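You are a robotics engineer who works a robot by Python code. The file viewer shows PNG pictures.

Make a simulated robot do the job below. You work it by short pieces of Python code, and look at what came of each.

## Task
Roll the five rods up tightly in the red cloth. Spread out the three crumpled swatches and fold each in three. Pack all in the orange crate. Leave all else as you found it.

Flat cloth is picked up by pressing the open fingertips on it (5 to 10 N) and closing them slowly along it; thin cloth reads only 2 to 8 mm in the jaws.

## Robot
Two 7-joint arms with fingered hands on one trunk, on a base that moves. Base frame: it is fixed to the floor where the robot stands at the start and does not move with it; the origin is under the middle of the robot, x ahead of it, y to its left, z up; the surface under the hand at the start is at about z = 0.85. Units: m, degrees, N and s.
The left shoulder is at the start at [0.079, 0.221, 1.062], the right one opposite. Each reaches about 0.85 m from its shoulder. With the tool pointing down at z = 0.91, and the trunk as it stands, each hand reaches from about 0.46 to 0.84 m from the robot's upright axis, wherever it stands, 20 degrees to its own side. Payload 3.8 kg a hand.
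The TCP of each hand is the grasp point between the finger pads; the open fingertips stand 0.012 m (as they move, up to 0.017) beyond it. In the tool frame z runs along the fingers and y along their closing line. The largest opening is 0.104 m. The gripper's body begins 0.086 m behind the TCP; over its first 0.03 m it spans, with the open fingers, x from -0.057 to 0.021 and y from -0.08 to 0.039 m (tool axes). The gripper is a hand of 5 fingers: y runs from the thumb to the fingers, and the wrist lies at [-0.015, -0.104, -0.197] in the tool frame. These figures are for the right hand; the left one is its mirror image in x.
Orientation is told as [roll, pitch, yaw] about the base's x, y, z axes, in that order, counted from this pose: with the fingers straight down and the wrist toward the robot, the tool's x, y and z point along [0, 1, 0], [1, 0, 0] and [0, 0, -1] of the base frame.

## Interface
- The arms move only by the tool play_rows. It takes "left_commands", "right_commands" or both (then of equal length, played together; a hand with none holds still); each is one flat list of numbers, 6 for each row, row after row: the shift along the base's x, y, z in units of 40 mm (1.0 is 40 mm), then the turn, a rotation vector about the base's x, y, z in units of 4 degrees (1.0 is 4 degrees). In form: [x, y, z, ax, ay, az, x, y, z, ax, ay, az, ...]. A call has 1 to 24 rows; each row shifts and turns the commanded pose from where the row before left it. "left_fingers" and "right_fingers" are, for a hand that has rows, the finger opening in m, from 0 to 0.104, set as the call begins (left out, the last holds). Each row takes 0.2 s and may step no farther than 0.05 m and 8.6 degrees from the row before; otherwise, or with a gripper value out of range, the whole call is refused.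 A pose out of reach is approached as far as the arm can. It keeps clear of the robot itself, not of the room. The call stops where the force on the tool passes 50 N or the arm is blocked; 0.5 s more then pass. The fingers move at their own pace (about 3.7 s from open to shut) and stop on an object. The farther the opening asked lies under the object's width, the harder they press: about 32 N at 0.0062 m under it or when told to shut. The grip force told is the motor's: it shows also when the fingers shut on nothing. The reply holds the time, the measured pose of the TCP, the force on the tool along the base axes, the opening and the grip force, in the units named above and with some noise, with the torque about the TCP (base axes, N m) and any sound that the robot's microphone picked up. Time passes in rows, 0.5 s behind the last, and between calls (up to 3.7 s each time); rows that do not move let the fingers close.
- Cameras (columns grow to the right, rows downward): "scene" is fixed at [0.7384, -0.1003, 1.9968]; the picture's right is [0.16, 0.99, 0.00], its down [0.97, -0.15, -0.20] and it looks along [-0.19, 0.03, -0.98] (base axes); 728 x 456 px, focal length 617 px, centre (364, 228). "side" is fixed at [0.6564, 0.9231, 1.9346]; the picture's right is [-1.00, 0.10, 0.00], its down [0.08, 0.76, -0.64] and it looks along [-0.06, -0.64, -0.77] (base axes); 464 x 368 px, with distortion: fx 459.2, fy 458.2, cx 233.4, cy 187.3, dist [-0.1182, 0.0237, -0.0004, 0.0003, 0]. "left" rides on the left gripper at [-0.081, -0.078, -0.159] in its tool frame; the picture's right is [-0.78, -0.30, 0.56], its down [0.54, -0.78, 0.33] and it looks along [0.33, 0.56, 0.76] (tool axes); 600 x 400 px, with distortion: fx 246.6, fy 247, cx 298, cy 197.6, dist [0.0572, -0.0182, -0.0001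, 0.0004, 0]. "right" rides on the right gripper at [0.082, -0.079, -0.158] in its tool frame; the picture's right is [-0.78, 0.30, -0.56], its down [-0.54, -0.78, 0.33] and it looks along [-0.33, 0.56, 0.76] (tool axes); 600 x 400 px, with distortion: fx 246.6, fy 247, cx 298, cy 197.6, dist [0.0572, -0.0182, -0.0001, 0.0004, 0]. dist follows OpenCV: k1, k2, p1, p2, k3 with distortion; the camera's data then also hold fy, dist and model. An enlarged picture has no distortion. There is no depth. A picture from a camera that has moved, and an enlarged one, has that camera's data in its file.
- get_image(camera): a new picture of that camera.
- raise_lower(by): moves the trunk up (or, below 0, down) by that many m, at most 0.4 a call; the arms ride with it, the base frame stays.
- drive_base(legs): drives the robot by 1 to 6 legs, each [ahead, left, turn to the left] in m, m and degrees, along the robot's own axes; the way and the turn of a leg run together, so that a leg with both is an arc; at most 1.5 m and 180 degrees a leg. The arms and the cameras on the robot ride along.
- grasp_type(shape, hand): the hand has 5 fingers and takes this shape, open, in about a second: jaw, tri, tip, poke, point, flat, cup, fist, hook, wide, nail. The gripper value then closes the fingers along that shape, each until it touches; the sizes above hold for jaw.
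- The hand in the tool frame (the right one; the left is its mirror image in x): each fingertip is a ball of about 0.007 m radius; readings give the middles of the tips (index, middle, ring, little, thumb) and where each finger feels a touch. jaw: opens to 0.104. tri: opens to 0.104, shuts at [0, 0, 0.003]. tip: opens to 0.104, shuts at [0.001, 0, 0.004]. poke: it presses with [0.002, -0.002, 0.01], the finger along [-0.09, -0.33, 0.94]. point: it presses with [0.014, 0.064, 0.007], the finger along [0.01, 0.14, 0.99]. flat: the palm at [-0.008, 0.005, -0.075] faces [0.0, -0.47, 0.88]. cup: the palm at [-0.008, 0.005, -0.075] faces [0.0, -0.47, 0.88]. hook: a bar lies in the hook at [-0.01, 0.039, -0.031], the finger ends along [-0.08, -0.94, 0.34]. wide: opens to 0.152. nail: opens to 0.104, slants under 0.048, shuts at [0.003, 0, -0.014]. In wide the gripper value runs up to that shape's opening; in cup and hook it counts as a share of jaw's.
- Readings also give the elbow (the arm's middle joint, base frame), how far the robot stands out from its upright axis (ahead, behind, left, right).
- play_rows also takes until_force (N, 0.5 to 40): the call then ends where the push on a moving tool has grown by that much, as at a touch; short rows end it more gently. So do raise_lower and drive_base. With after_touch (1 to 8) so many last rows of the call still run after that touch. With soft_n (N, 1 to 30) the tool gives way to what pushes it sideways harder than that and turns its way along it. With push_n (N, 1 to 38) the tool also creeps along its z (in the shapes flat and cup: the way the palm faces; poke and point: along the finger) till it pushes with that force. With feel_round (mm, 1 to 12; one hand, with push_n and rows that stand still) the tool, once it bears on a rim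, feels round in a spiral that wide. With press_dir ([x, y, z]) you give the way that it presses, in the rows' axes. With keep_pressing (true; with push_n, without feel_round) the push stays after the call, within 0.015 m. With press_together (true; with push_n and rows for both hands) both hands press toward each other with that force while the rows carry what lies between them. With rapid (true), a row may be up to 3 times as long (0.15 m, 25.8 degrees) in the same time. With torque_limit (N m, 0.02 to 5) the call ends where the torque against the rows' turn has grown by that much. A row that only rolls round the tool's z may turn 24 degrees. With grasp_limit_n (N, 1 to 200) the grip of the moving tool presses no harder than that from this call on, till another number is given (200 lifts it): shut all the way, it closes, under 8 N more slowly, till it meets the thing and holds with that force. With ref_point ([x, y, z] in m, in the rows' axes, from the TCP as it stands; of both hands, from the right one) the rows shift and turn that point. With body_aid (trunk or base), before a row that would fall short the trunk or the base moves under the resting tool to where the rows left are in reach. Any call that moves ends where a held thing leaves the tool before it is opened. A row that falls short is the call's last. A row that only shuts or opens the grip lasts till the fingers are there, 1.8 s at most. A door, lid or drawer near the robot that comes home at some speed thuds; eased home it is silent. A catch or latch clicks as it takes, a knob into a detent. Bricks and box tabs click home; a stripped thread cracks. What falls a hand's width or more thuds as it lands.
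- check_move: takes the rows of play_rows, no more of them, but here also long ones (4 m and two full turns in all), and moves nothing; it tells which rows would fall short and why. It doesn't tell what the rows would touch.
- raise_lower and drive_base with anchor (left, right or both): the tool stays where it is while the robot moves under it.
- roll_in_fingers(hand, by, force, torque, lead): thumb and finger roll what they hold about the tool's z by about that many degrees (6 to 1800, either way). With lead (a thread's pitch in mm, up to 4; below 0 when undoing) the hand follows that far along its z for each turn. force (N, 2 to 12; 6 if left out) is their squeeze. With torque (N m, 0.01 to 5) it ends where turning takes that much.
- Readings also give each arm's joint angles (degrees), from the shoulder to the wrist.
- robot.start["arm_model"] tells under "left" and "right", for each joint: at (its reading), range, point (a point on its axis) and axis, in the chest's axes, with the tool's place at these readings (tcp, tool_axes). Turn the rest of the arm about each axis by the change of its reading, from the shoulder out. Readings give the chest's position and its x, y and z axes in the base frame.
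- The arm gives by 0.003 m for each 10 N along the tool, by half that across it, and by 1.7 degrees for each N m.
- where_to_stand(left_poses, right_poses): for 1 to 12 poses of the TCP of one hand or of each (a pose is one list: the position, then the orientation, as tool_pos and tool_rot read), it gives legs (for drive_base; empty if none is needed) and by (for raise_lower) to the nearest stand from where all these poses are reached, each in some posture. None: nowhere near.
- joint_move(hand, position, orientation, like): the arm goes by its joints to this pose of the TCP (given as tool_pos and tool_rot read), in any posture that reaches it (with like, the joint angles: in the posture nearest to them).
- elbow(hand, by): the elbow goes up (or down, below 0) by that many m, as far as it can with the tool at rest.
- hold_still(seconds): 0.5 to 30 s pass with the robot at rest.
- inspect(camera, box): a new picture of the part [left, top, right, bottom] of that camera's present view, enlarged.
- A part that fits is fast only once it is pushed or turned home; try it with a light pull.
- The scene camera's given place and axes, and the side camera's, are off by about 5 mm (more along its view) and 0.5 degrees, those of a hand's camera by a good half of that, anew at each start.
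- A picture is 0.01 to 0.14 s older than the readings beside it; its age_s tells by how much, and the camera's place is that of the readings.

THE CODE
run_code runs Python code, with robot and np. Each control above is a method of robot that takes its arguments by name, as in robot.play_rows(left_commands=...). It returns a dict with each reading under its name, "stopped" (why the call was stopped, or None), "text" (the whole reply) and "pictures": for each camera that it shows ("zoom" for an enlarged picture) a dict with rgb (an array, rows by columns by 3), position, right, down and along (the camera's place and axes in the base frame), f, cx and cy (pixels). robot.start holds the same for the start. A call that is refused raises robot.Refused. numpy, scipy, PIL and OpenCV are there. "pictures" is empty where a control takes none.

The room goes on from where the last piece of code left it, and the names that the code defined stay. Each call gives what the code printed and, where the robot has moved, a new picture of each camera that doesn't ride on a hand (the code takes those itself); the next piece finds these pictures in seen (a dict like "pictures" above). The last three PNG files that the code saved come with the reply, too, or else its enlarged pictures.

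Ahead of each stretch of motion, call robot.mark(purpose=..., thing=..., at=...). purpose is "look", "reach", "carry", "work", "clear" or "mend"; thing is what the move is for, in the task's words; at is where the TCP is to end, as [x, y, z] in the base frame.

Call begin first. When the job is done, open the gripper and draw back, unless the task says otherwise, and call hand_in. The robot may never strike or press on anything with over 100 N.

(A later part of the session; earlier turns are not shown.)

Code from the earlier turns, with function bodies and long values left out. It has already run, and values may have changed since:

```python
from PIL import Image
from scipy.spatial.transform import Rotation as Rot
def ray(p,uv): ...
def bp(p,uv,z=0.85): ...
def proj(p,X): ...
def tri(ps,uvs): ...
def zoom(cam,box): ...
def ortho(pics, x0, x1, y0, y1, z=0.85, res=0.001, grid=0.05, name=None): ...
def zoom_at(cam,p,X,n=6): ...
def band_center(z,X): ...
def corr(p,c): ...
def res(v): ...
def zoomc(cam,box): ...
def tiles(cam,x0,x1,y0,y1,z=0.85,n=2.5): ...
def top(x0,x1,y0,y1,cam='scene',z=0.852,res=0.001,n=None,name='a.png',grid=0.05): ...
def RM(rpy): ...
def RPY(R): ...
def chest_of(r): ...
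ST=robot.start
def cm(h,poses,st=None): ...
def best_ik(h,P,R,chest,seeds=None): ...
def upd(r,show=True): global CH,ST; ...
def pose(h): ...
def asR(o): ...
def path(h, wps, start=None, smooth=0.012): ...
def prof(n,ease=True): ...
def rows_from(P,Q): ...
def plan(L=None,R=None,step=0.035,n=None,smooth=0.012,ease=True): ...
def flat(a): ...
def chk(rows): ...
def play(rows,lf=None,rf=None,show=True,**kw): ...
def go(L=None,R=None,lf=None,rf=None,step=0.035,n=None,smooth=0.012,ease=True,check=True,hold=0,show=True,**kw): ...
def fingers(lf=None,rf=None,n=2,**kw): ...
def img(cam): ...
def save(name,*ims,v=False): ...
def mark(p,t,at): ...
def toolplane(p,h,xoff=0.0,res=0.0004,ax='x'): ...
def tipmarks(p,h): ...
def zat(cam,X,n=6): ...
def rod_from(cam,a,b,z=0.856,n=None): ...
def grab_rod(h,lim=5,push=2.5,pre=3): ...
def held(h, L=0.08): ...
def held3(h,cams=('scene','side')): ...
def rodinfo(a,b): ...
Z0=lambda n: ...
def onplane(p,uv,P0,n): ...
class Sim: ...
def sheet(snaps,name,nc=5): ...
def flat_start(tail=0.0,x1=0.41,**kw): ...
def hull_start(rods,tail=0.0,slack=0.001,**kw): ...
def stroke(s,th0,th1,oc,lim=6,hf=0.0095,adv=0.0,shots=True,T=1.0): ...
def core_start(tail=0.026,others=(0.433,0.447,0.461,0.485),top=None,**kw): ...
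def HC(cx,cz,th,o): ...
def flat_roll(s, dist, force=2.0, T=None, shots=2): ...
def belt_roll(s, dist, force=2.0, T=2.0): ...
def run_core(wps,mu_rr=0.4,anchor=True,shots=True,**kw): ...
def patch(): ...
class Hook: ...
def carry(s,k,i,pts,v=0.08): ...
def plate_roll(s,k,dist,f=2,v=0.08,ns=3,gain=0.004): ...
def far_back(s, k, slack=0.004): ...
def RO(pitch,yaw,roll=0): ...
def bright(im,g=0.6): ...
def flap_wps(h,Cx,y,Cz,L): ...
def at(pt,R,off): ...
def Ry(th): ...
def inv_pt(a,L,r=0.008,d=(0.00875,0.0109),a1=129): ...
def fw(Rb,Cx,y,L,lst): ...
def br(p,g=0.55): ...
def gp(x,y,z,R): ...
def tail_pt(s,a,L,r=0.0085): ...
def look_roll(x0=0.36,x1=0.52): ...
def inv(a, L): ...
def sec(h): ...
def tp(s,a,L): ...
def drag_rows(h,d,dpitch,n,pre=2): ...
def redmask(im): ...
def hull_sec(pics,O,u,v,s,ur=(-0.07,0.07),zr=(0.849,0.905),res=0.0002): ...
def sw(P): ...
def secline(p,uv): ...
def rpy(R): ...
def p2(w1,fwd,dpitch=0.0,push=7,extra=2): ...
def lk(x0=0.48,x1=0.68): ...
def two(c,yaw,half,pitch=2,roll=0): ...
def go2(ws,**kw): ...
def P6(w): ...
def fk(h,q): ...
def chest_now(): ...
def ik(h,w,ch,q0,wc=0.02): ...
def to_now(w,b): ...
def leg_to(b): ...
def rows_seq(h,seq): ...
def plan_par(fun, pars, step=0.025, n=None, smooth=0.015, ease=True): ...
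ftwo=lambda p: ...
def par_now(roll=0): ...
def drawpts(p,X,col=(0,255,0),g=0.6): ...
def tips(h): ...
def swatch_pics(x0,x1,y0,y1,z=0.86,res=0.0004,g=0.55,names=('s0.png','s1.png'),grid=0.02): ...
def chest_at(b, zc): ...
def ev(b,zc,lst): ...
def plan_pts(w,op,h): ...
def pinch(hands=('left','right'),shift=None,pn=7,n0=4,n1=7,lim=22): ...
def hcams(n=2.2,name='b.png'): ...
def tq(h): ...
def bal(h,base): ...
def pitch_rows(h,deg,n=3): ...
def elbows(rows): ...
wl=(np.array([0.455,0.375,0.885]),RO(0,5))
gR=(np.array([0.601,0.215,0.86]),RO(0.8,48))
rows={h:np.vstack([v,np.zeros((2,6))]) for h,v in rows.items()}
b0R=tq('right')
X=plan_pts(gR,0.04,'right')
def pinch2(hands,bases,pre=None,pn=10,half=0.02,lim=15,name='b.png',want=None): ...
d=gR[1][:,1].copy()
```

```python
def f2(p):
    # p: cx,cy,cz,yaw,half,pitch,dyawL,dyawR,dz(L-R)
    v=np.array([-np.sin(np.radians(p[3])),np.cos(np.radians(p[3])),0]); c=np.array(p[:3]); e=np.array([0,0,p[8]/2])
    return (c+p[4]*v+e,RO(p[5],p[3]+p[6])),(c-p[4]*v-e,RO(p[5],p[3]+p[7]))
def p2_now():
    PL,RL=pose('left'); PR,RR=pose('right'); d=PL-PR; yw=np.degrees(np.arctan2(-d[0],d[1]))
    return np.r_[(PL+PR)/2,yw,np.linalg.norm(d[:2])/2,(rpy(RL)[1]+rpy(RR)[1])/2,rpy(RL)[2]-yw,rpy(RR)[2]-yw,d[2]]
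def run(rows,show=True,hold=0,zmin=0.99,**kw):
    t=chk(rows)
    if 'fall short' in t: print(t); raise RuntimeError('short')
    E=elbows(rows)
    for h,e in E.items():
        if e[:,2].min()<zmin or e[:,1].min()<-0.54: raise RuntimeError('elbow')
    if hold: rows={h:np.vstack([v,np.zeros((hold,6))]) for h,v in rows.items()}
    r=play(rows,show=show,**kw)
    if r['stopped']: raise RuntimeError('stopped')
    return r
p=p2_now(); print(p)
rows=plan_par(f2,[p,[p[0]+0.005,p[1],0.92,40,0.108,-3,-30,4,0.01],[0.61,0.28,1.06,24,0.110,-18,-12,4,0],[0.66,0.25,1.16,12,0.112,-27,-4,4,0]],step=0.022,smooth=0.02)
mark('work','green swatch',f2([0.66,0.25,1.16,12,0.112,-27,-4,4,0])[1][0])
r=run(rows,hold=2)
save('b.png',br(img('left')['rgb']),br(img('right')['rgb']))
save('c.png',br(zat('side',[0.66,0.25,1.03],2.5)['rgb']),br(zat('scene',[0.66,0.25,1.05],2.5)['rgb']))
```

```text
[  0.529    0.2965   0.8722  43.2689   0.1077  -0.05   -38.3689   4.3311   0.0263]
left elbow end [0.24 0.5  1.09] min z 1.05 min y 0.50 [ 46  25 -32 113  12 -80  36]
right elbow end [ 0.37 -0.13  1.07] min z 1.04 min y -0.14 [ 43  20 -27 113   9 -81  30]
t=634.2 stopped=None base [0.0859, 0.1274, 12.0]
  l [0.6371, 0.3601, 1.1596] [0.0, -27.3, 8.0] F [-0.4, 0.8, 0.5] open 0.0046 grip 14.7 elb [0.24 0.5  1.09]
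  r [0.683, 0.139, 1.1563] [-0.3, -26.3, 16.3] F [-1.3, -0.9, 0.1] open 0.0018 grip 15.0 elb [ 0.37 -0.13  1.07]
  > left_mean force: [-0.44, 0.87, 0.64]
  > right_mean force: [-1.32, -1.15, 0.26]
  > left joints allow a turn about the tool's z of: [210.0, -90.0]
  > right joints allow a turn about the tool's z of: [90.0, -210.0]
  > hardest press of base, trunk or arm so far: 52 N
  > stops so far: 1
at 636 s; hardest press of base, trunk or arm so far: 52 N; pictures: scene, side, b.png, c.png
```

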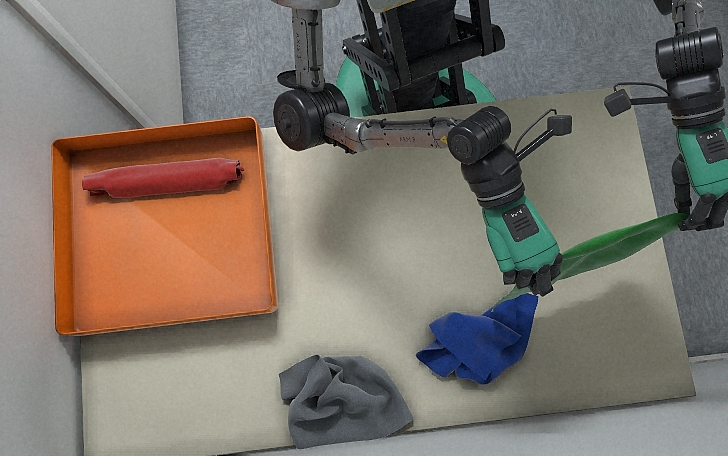

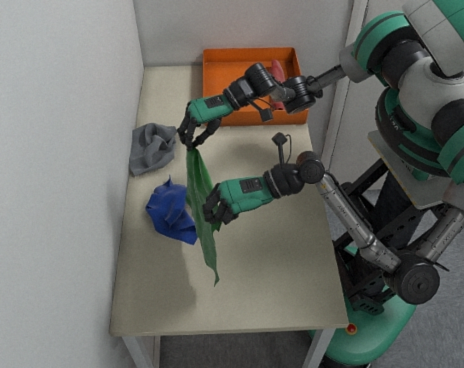

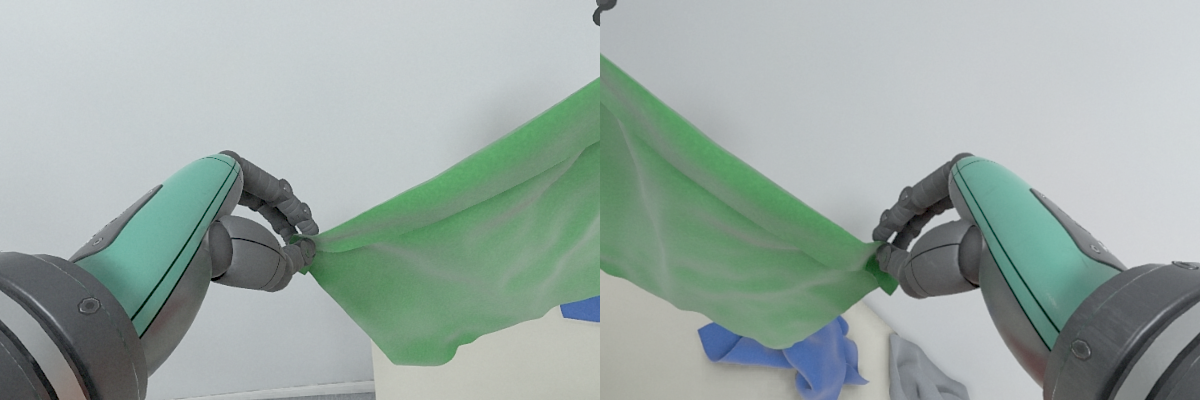

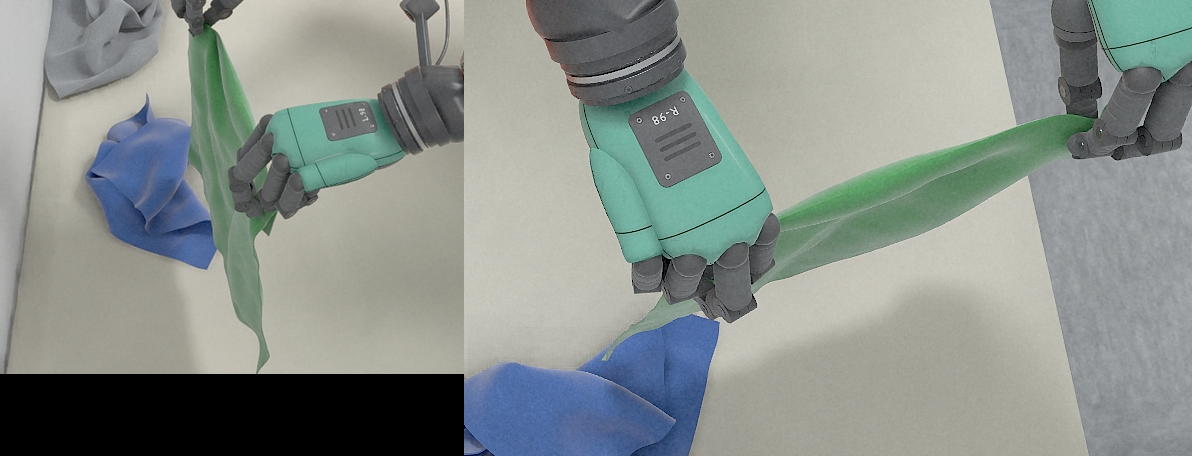

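```python
mark('carry','green swatch',[0.61,-0.12,1.16])
r=upd(robot.drive_base(legs=[leg_to((0.025,-0.01,0))]))
save('b.png',br(img('left')['rgb']),br(img('right')['rgb']))
print(p2_now())
```

```text
t=638.1 stopped=None base [0.0245, -0.0122, 0.0]
  l [0.6136, 0.1031, 1.1593] [-0.2, -26.9, -3.7] F [0.2, 0.8, 1.0] open 0.0046 grip 15.1 elb [0.25 0.32 1.09]
  r [0.6132, -0.1222, 1.1563] [-0.3, -26.3, 4.5] F [-1.8, -1.2, 0.2] open 0.0016 grip 15.0 elb [ 0.25 -0.32  1.07]
  > hardest press of base, trunk or arm so far: 52 N
  > stops so far: 1
[  0.6134  -0.0096   1.1578  -0.1017   0.1127 -26.6     -3.5983   4.6017   0.003 ]
at 639 s; hardest press of base, trunk or arm so far: 52 N; pictures: scene, side, b.png
```

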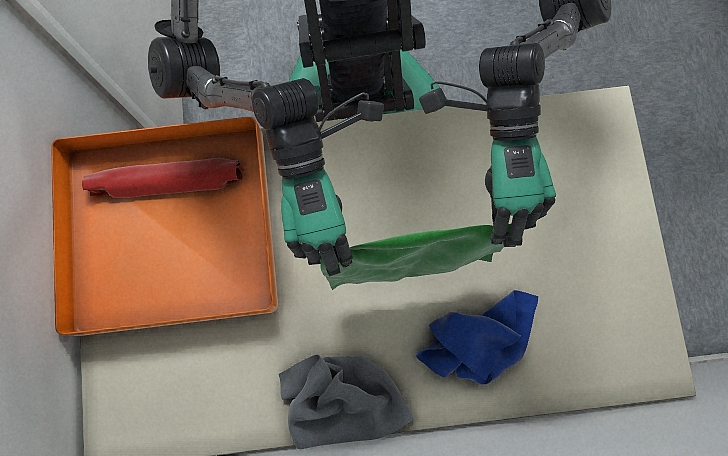

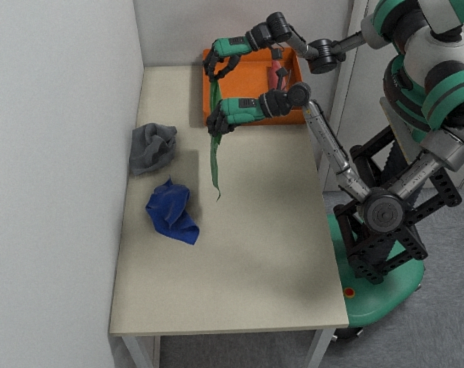

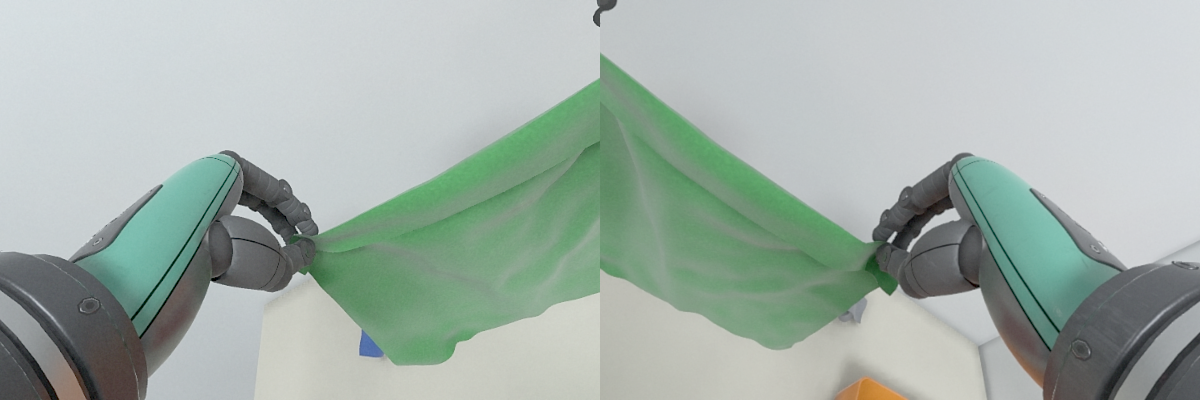

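```python
p=p2_now(); hf=0.1125
pts=[p,[0.668,-0.01,1.135,0,hf,-25,-3,3,0],[0.655,-0.01,1.10,0,hf,-22,-3,3,0],[0.53,-0.01,0.995,0,hf,-12,-2,2,0],[0.415,-0.01,0.912,0,hf,-2,0,0,0],[0.392,-0.01,0.900,0,hf,2,0,0,0]]
rows=plan_par(f2,pts,step=0.022,smooth=0.008)
mark('work','green swatch',f2(pts[-1])[1][0])
r=run(rows)
save('b.png',br(img('left')['rgb']),br(img('right')['rgb']))
swatch_pics(0.33,0.72,-0.20,0.18,res=0.0006,z=0.853)
```

```text
left elbow end [0.1  0.37 1.02] min z 1.02 min y 0.31 [  8  36 -40 131   5 -86  51]
right elbow end [ 0.08 -0.37  1.01] min z 1.01 min y -0.37 [  3  31 -34 131   2 -87  45]
t=645.1 stopped=None base [0.0246, -0.012, 0.0]
  l [0.3916, 0.1028, 0.8999] [0.2, 2.2, 0.0] F [-0.1, 0.0, 0.1] open 0.0046 grip 15.1 elb [0.09 0.37 1.02]
  r [0.3919, -0.1218, 0.9001] [0.0, 2.0, -0.1] F [0.5, -0.5, -0.1] open 0.0016 grip 14.2 elb [ 0.07 -0.36  1.01]
  > left joints allow a turn about the tool's z of: [240.0, -60.0]
  > right joints allow a turn about the tool's z of: [60.0, -240.0]
  > hardest press of base, trunk or arm so far: 52 N
  > stops so far: 1
at 645 s; hardest press of base, trunk or arm so far: 52 N; pictures: scene, side, b.png, s0.png, s1.png
```

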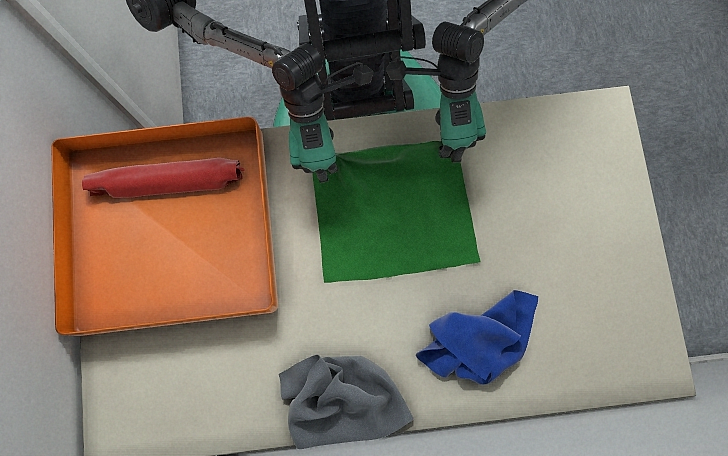

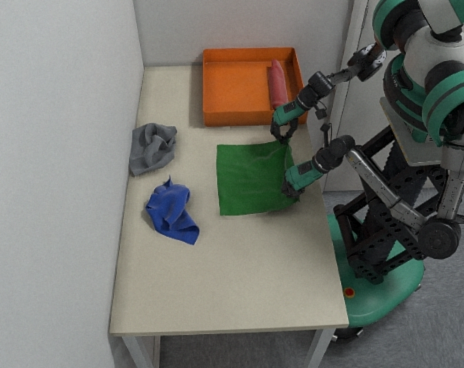

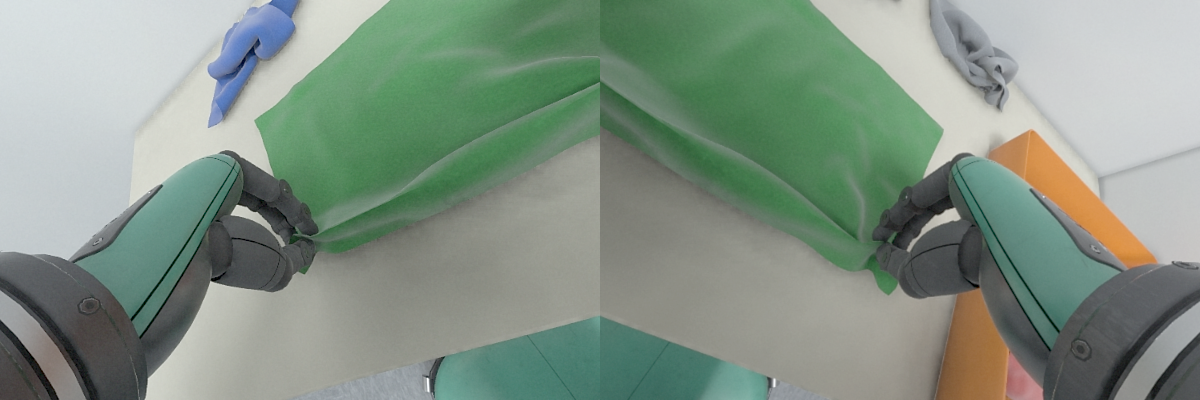

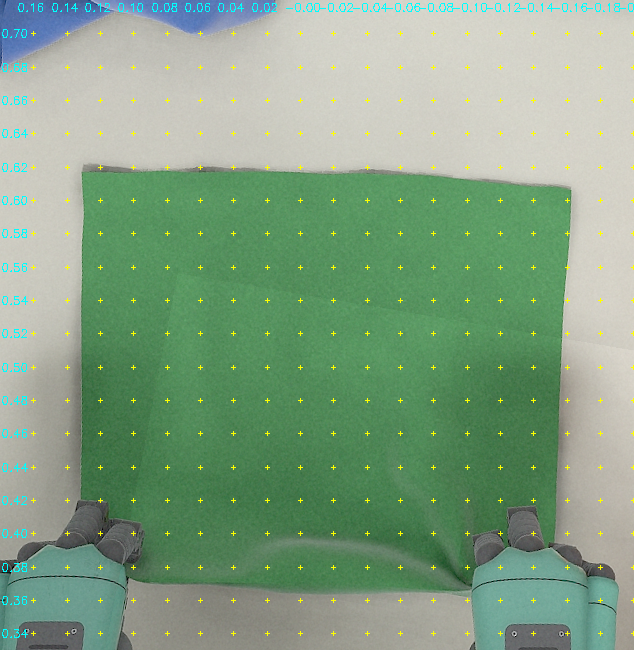

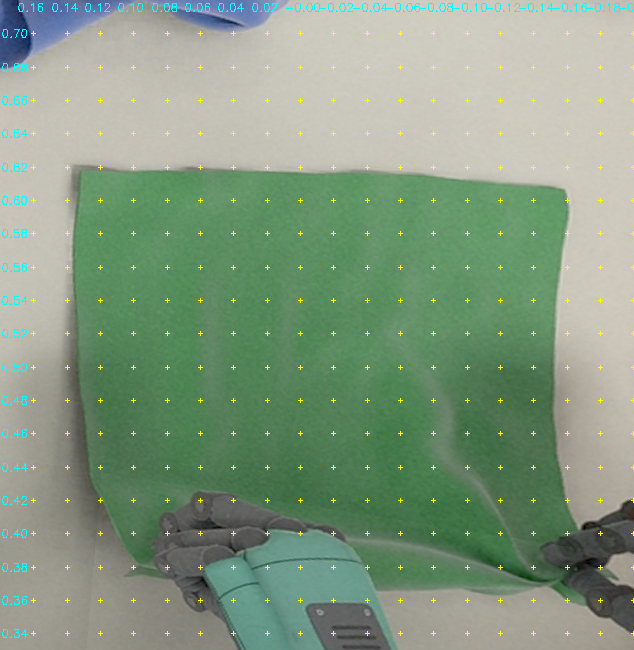

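```python
p=p2_now()
rows=plan_par(f2,[p,[0.400,p[1],0.875,0,hf,3,0,0,0],[0.403,p[1],0.863,0,hf,0.5,0,0,0]],n=6,smooth=0.005)
mark('work','green swatch',[0.40,-0.122,0.862])
r=run(rows,show=False)
a=[br(zat(h,pose(h)[0],2)['rgb']) for h in ('left','right')]
w=np.zeros((10,6)); w[2:9,0]=-0.018/7/0.04
r=play({'left':w,'right':w.copy()},lf=0.04,rf=0.04,push_n=4)
save('a.png',*a); hcams(2)
swatch_pics(0.29,0.68,-0.20,0.18,res=0.0006,z=0.853,names=(None,'s1.png'))
```

```text
left elbow end [0.09 0.36 1.02] min z 1.02 min y 0.36 [  6  35 -41 125   1 -79  51]
right elbow end [ 0.07 -0.36  1.01] min z 1.01 min y -0.36 [  1  30 -35 125  -2 -79  45]
t=650.4 stopped=None base [0.0246, -0.012, 0.0]
  l [0.3858, 0.103, 0.8616] [-0.4, 0.1, 0.0] F [0.8, -0.3, 4.3] open 0.0387 grip 0.2 elb [0.07 0.37 1.02]
  r [0.3856, -0.1222, 0.8618] [0.1, 0.1, 0.0] F [1.0, -0.5, 3.6] open 0.0402 grip 0.1 elb [ 0.05 -0.37  1.01]
  > left joints allow a turn about the tool's z of: [250.0, -70.0]
  > right joints allow a turn about the tool's z of: [70.0, -250.0]
  > hardest press of base, trunk or arm so far: 52 N
  > stops so far: 1
at 651 s; hardest press of base, trunk or arm so far: 52 N; pictures: scene, side, a.png, b.png, s1.png
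```

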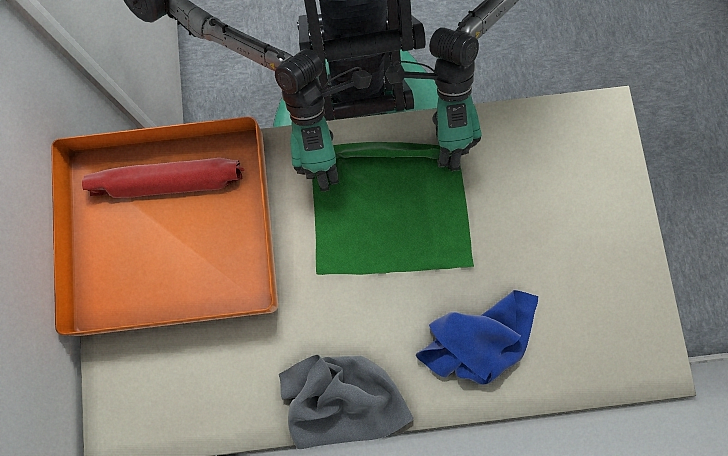

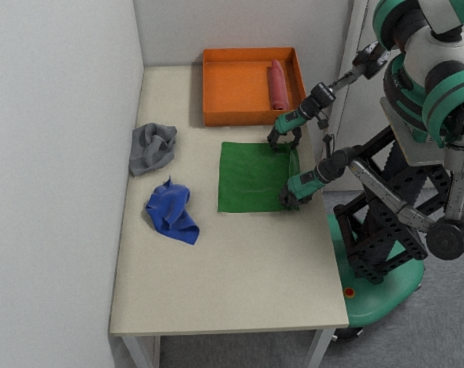

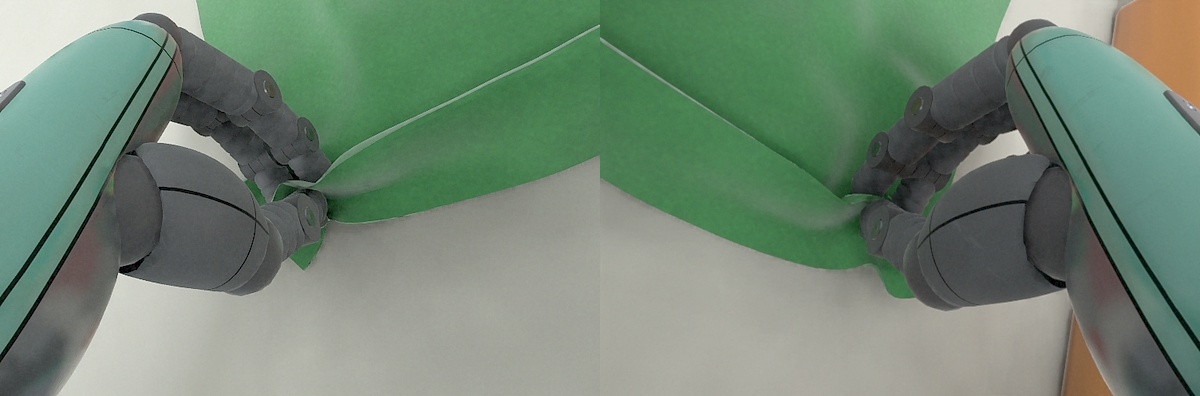

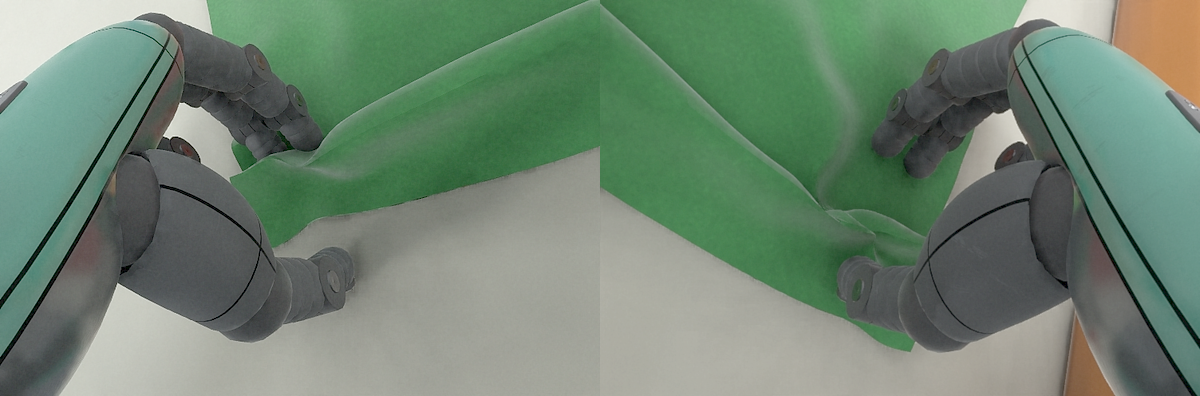

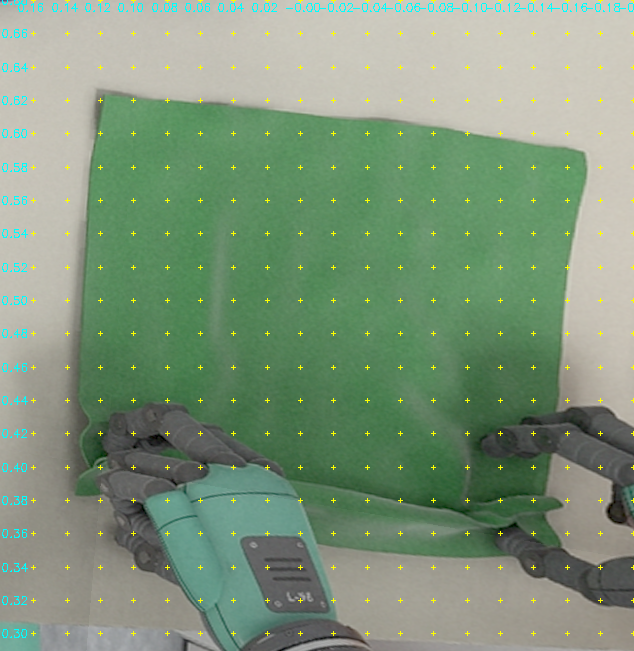

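```python
ortho([img('left')],0.33,0.46,0.0,0.15,z=0.852,res=0.0003,grid=0.01,name='t0.png')
ortho([img('right')],0.33,0.46,-0.17,-0.02,z=0.852,res=0.0003,grid=0.01,name='t1.png')
save('b.png',*[br(np.array(Image.open(n)),0.6) for n in ('t0.png','t1.png')])
save('c.png',br(zat('side',[0.39,0.11,0.86],6)['rgb'],0.45),br(zat('side',[0.39,-0.11,0.86],6)['rgb'],0.45))
swatch_pics(0.32,0.46,-0.18,0.16,res=0.0004,z=0.853,names=('s0.png',None),grid=0.01)
```

```text
at 651 s; hardest press of base, trunk or arm so far: 52 N; pictures: b.png, c.png, s0.png
```

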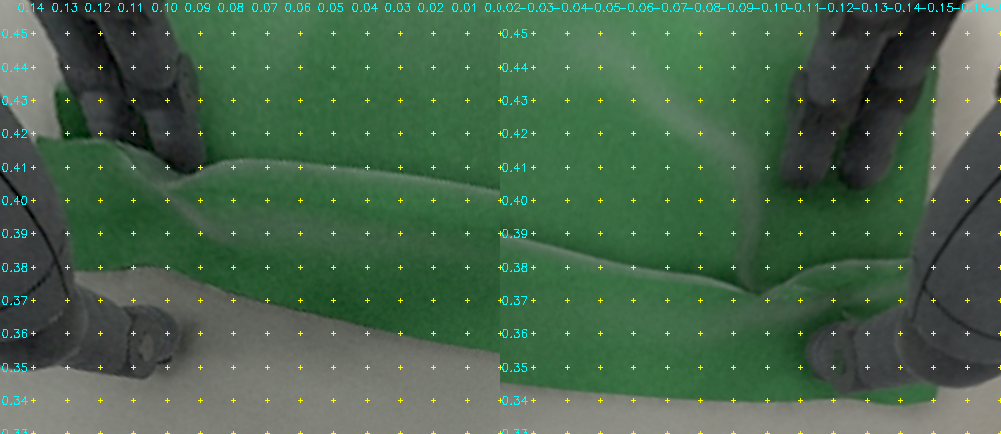

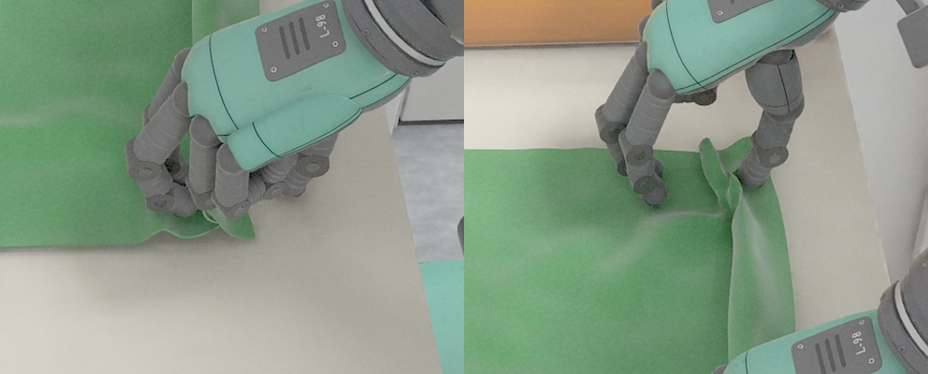

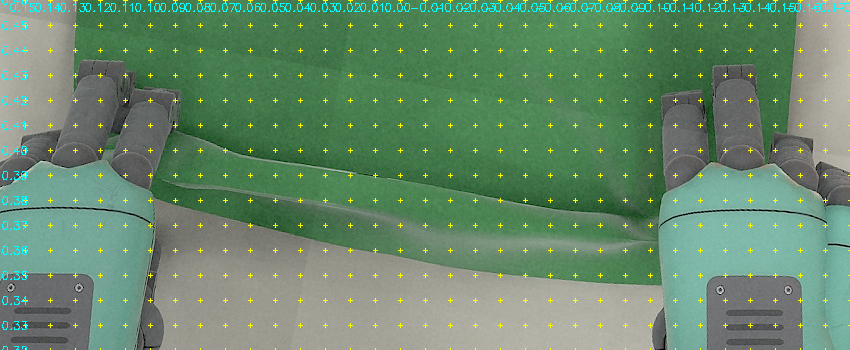

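```python
PL,RL=pose('left')
mark('work','green swatch',PL+[0.027,-0.008,0])
r=go(L=[(PL+[0,0,0.006],None),(PL+[0.006,-0.002,0.026],None),(PL+[0.024,-0.007,0.026],None),(PL+[0.027,-0.008,0.005],RO(0.4,0))],n=8,smooth=0.004,hold=2,show=False)
b0L=tq('left'); b0R=(np.zeros(3),np.array([0.3,-0.4,-0.2])); print(b0L)
BS={'left':b0L,'right':b0R}
def level(hands,pn=10,tol=14,n0=4,want=None,pre=None):
    rows={}
    for h in hands:
        a=np.zeros((n0,6))
        if pre and h in pre: a[:2,:3]+=np.array(pre[h])/2/0.04
        rows[h]=a
    if n0: r=play(rows,push_n=pn,show=False)
    for it in range(3):
        ys={h:bal(h,BS[h])-(want or {}).get(h,0) for h in hands}; print('  pitch',[ST[h+'_tool_rot'][1] for h in hands],[ST[h+'_tool_pos'][2] for h in hands])
        if max(abs(y) for y in ys.values())<tol or it==2: break
        r=play({h:pitch_rows(h,-np.clip(ys[h]/27*0.6,-0.8,0.8) if abs(ys[h])>9 else 0,3) for h in hands},push_n=pn,show=False)
level(('left','right'),n0=5)
hcams(2)
```

```text
(array([-0.04,  0.  , -0.02]), array([-0.04,  0.19,  0.13]))
left tool dF [  1.3  -1.1 -10.6] dT [-0.12 -0.   -0.07] load centre y 12.5 x -1.4 mm
right tool dF [-0.5  0.5 -9.2] dT [ 0.03  0.04 -0.04] load centre y -3.8 x 4.9 mm
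  pitch [0.2, 0.2] [0.8611, 0.8618]
at 655 s; hardest press of base, trunk or arm so far: 52 N; pictures: scene, side, b.png
```

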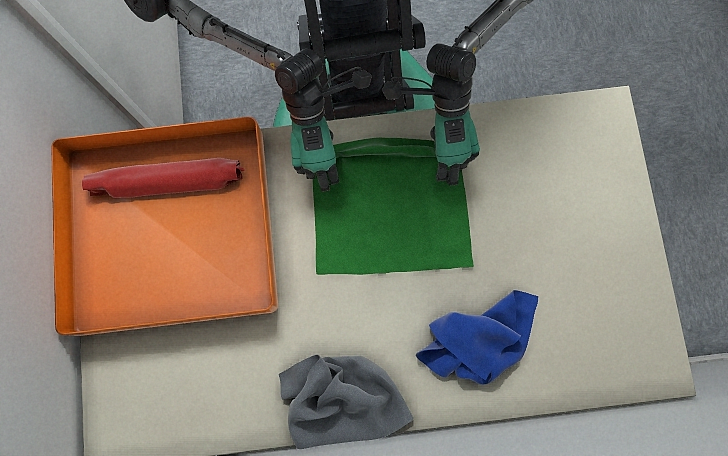

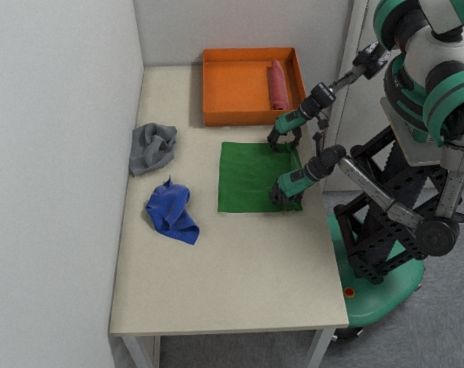

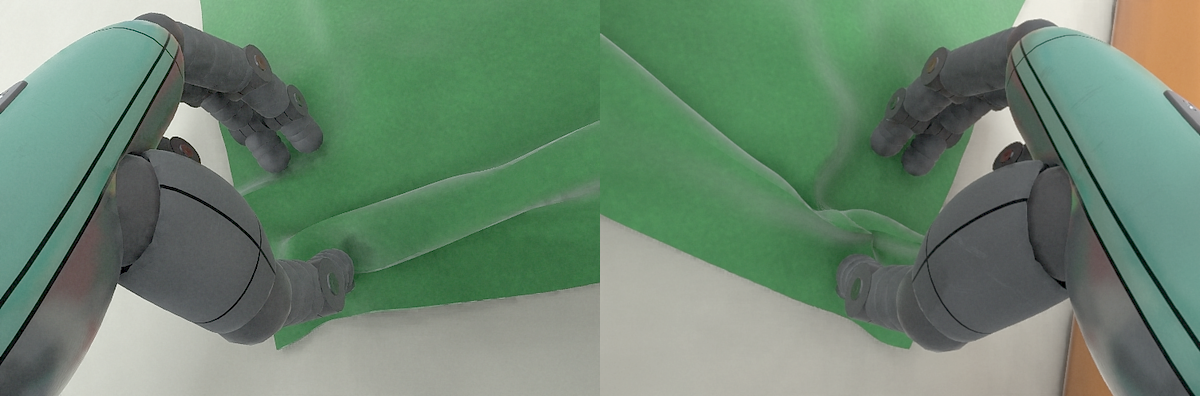

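```python
PL,RL=pose('left')
mark('mend','green swatch',PL+[-0.018,0,0])
r=go(L=[(PL+[0,0,0.012],None),(PL+[-0.012,0,0.016],None),(PL+[-0.018,0,0.012],None)],n=4,smooth=0.003,hold=1,show=False)
print(pose('left')[0])
X=plan_pts(pose('left'),0.04,'left'); X[:,2]=0.851
ortho([img('left')],0.33,0.46,0.0,0.15,z=0.852,res=0.0003,grid=0.01,name='t0.png')
save('b.png',br(np.array(Image.open('t0.png')),0.6),drawpts(zat('left',pose('left')[0],2),X,(255,0,255)))
```

```text
[0.3939 0.0947 0.8684]
at 657 s; hardest press of base, trunk or arm so far: 52 N; pictures: scene, side, t0.png, b.png
```

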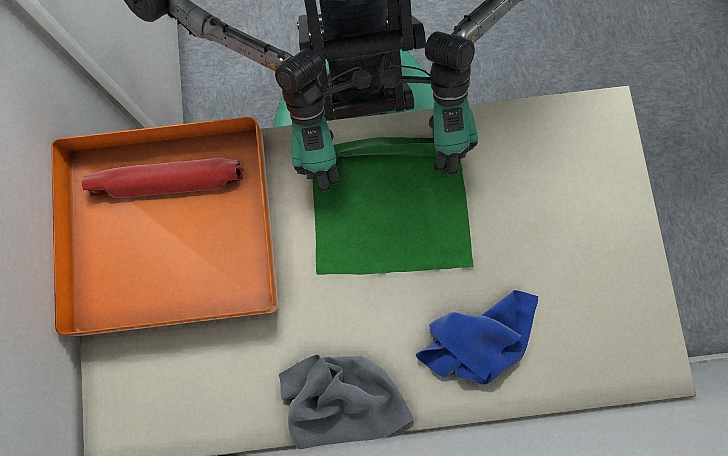

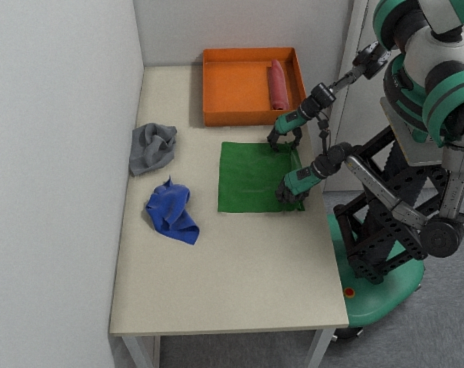

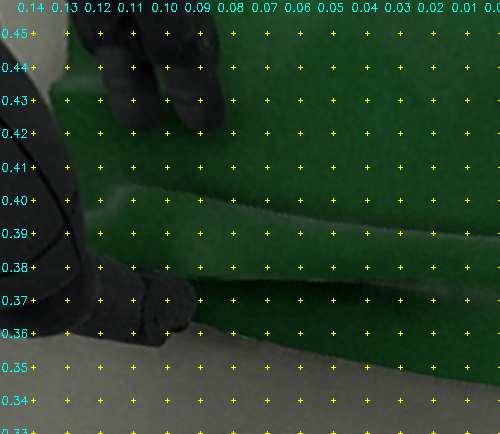

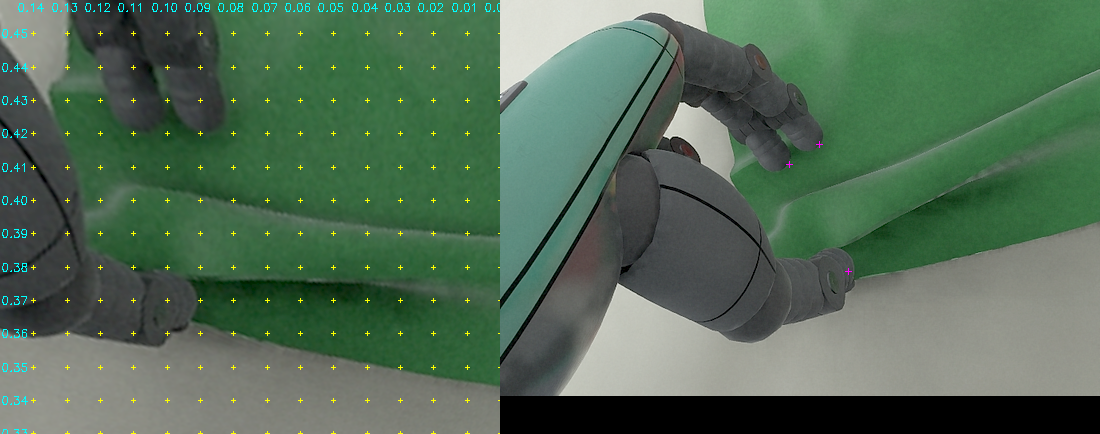

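```python
r=go(L=[(np.array([0.3945,0.080,0.868]),RO(-0.5,0,-6)),(np.array([0.3945,0.079,0.8635]),RO(-0.5,0,-6))],n=4,show=False)
level(('left','right'),n0=4)
a=[br(zat(h,pose(h)[0],2)['rgb']) for h in ('left','right')]
wl=np.zeros((6,6)); wr=np.zeros((6,6)); wr[1:5,0]=0.010/4/0.04
mark('work','green swatch',[0.40,-0.122,0.862])
r=play({'left':wl,'right':wr},lf=0.06,rf=0.06,push_n=10,show=False)
level(('left','right'),n0=0)
save('a.png',*a); hcams(2)
print(ST['left_opening'],ST['right_opening'])
```

```text
left tool dF [ 0.1 -0.4 -9.9] dT [ 0.179  0.1   -0.017] load centre y -17.6 x 9.9 mm
right tool dF [ -1.2   1.3 -10.7] dT [-0.04  0.07  0.  ] load centre y 2.4 x 7.8 mm
  pitch [-0.4, -0.1] [0.8615, 0.8614]
left tool dF [ 0.3  0.2 -9.5] dT [ 0.211  0.12  -0.001] load centre y -22.5 x 12.3 mm
right tool dF [ -1.5   1.1 -10.8] dT [-0.05  0.08 -0.01] load centre y 3.5 x 8.9 mm
  pitch [-0.2, -0.1] [0.8616, 0.8614]
left tool dF [-0.7  0.2 -9.4] dT [ 0.068  0.12  -0.027] load centre y -7.6 x 13.6 mm
right tool dF [-1.3  0.7 -9.7] dT [-0.04  0.07 -0.01] load centre y 3.3 x 8.7 mm
  pitch [0.0, 0.0] [0.8612, 0.8614]
left tool dF [-0.6  2.4 -9.9] dT [-0.049  0.07   0.015] load centre y 2.2 x 7.7 mm
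right tool dF [ -0.3  -1.  -11.1] dT [-0.01  0.11 -0.01] load centre y 1.9 x 10.2 mm
  pitch [-0.3, 0.2] [0.8603, 0.8614]
0.0329 0.0319
at 664 s; hardest press of base, trunk or arm so far: 52 N; pictures: scene, side, a.png, b.png
```

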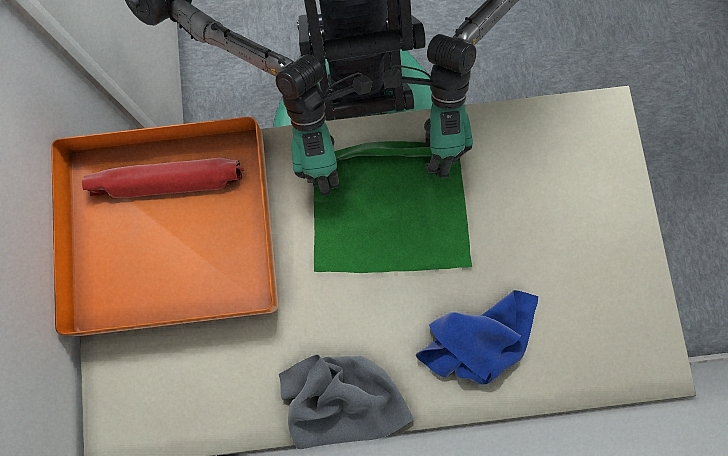

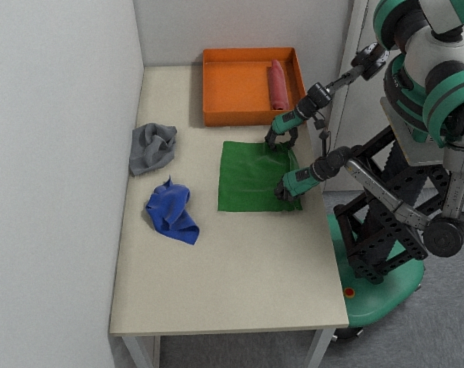

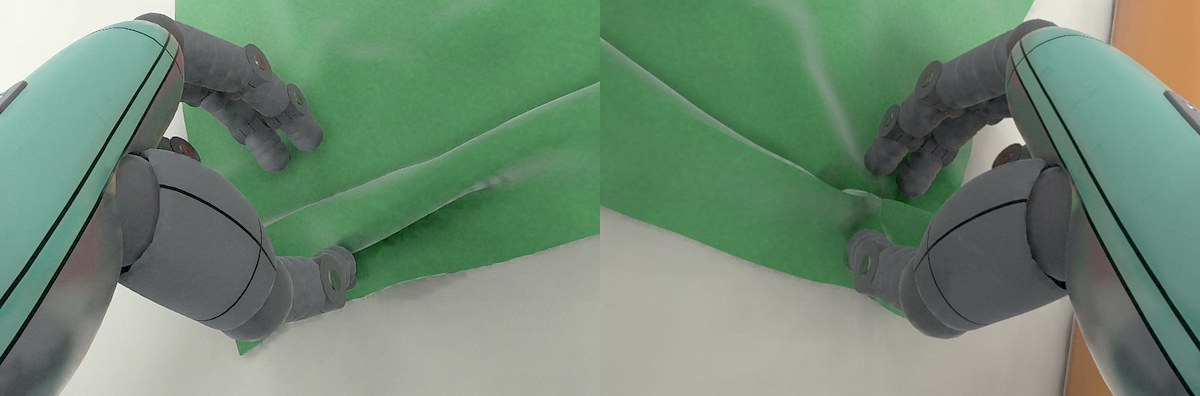

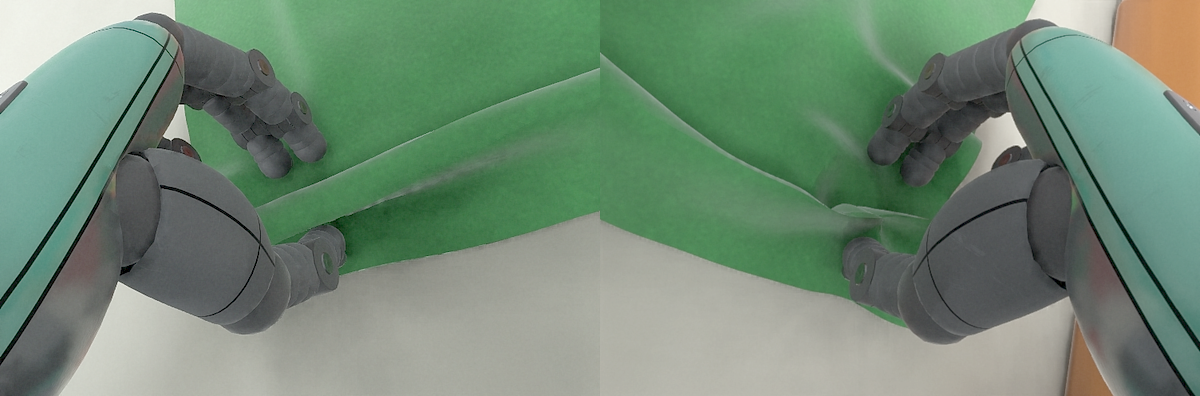

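```python
wl=np.zeros((8,6)); wr=np.zeros((8,6)); wr[2:7,0]=0.008/5/0.04
r=play({'left':wl,'right':wr},lf=0.06,rf=0.06,push_n=5,grasp_limit_n=60)
for h in ('left','right'): bal(h,BS[h])
hcams(2)
swatch_pics(0.29,0.68,-0.20,0.18,res=0.0006,z=0.853,names=('s0.png',None))
```

```text
t=666.3 stopped=None base [0.0246, -0.012, 0.0]
  l [0.3953, 0.0785, 0.8609] [-5.9, 0.1, -0.1] F [0.5, 0.7, 5.9] open 0.0325 grip 0.5 elb [0.07 0.36 1.01]
  r [0.4026, -0.1217, 0.8615] [0.1, 0.4, 0.0] F [-1.4, -1.0, 6.4] open 0.0324 grip 0.5 elb [ 0.07 -0.36  1.01]
  > left_touch: [-, [0.0132, 0.0211, 0.0116], -, -, -]
  > left joints allow a turn about the tool's z of: [240.0, -70.0]
  > right joints allow a turn about the tool's z of: [70.0, -240.0]
  > hardest press of base, trunk or arm so far: 52 N
  > stops so far: 1
left tool dF [-0.1  0.5 -5.8] dT [ 0.028  0.06  -0.023] load centre y -5.8 x 10.5 mm
right tool dF [-0.6 -1.7 -6.6] dT [ 0.07   0.09  -0.051] load centre y -7.7 x 14.6 mm
at 666 s; hardest press of base, trunk or arm so far: 52 N; pictures: scene, side, b.png, s0.png
```

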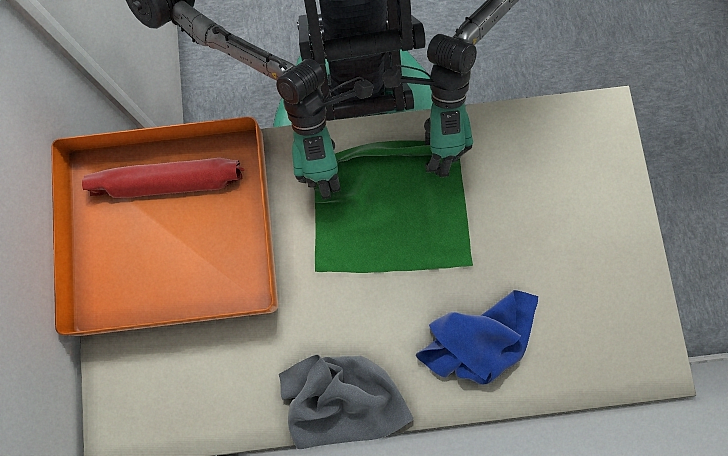

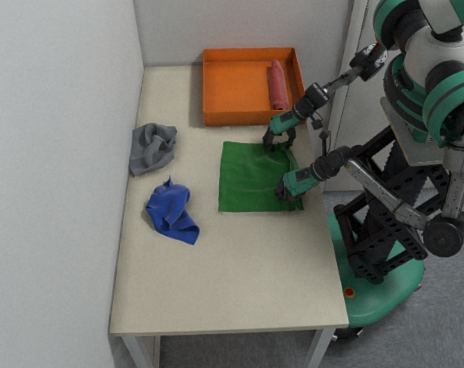

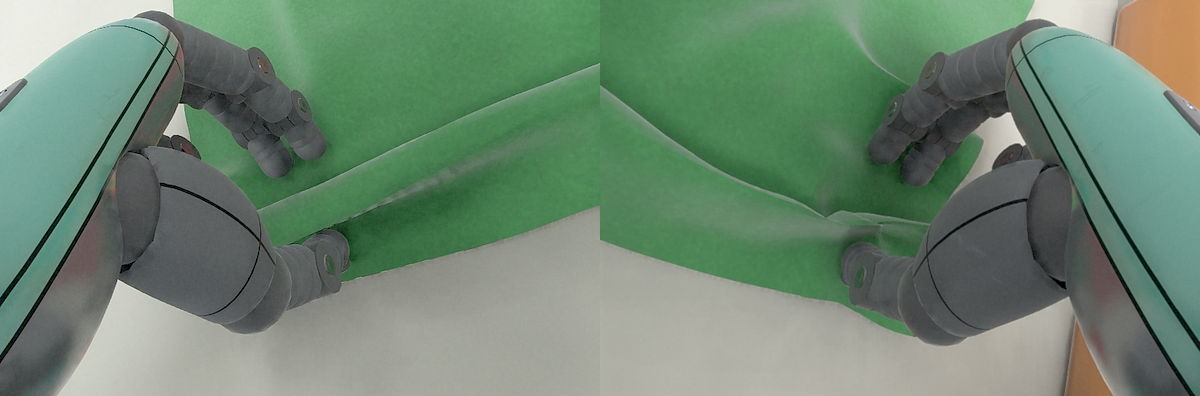

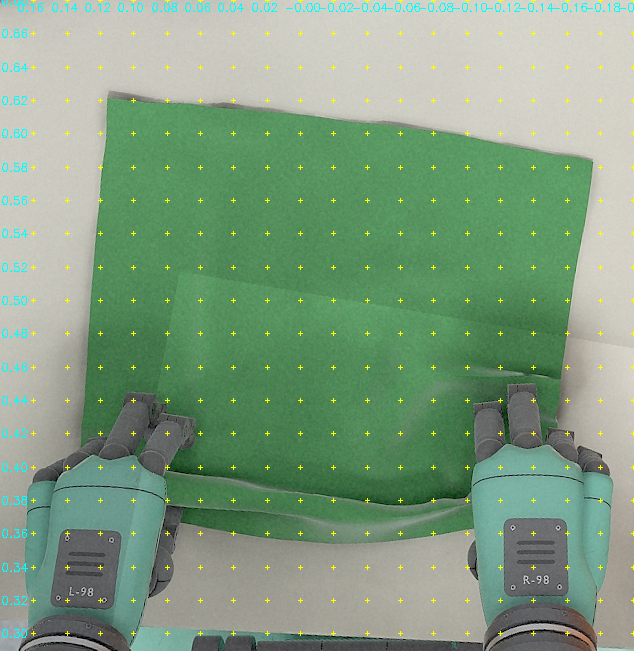

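```python
r=play({'left':Z0(8),'right':Z0(8)},lf=0.062,rf=0.062,push_n=2.5)
for h in ('left','right'): bal(h,BS[h]); print(ST[h+'_fingertips'])
hcams(2)
swatch_pics(0.29,0.68,-0.20,0.18,res=0.0006,z=0.853,names=('s0.png',None))
```

```text
t=669.0 stopped=None base [0.0247, -0.012, 0.0]
  l [0.3953, 0.079, 0.8613] [-5.8, 0.1, -0.1] F [0.8, 0.2, 2.5] open 0.0374 grip 1.4 elb [0.07 0.36 1.01]
  r [0.4034, -0.122, 0.8615] [0.0, 0.3, 0.0] F [0.9, -0.1, 3.8] open 0.0294 grip 0.9 elb [ 0.07 -0.36  1.01]
  > left_mean force: [0.33, -0.07, 2.06]
  > left_touch: [-, [0.0131, 0.0264, 0.0121], -, -, -]
  > right_mean force: [0.45, -0.19, 3.41]
  > left joints allow a turn about the tool's z of: [240.0, -70.0]
  > right joints allow a turn about the tool's z of: [70.0, -240.0]
  > hardest press of base, trunk or arm so far: 52 N
  > stops so far: 1
left tool dF [-0.2  0.8 -2.4] dT [-0.081  0.04  -0.002] load centre y 30.2 x 18.1 mm
[[-0.0088, 0.022, 0.0039], [0.0084, 0.0282, 0.0032], [0.0246, -0.0073, -0.0582], [0.0356, -0.0086, -0.064], [0.0006, -0.025, 0.0018]]
right tool dF [ 0.3  0.6 -4. ] dT [-0.04  0.01  0.02] load centre y 8.4 x 1.7 mm
[[0.0081, 0.0222, 0.0033], [-0.0101, 0.0209, 0.0034], [-0.0253, -0.0067, -0.0578], [-0.0368, -0.0085, -0.064], [0.0002, -0.0199, 0.0027]]
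at 669 s; hardest press of base, trunk or arm so far: 52 N; pictures: scene, side, b.png, s0.png
```

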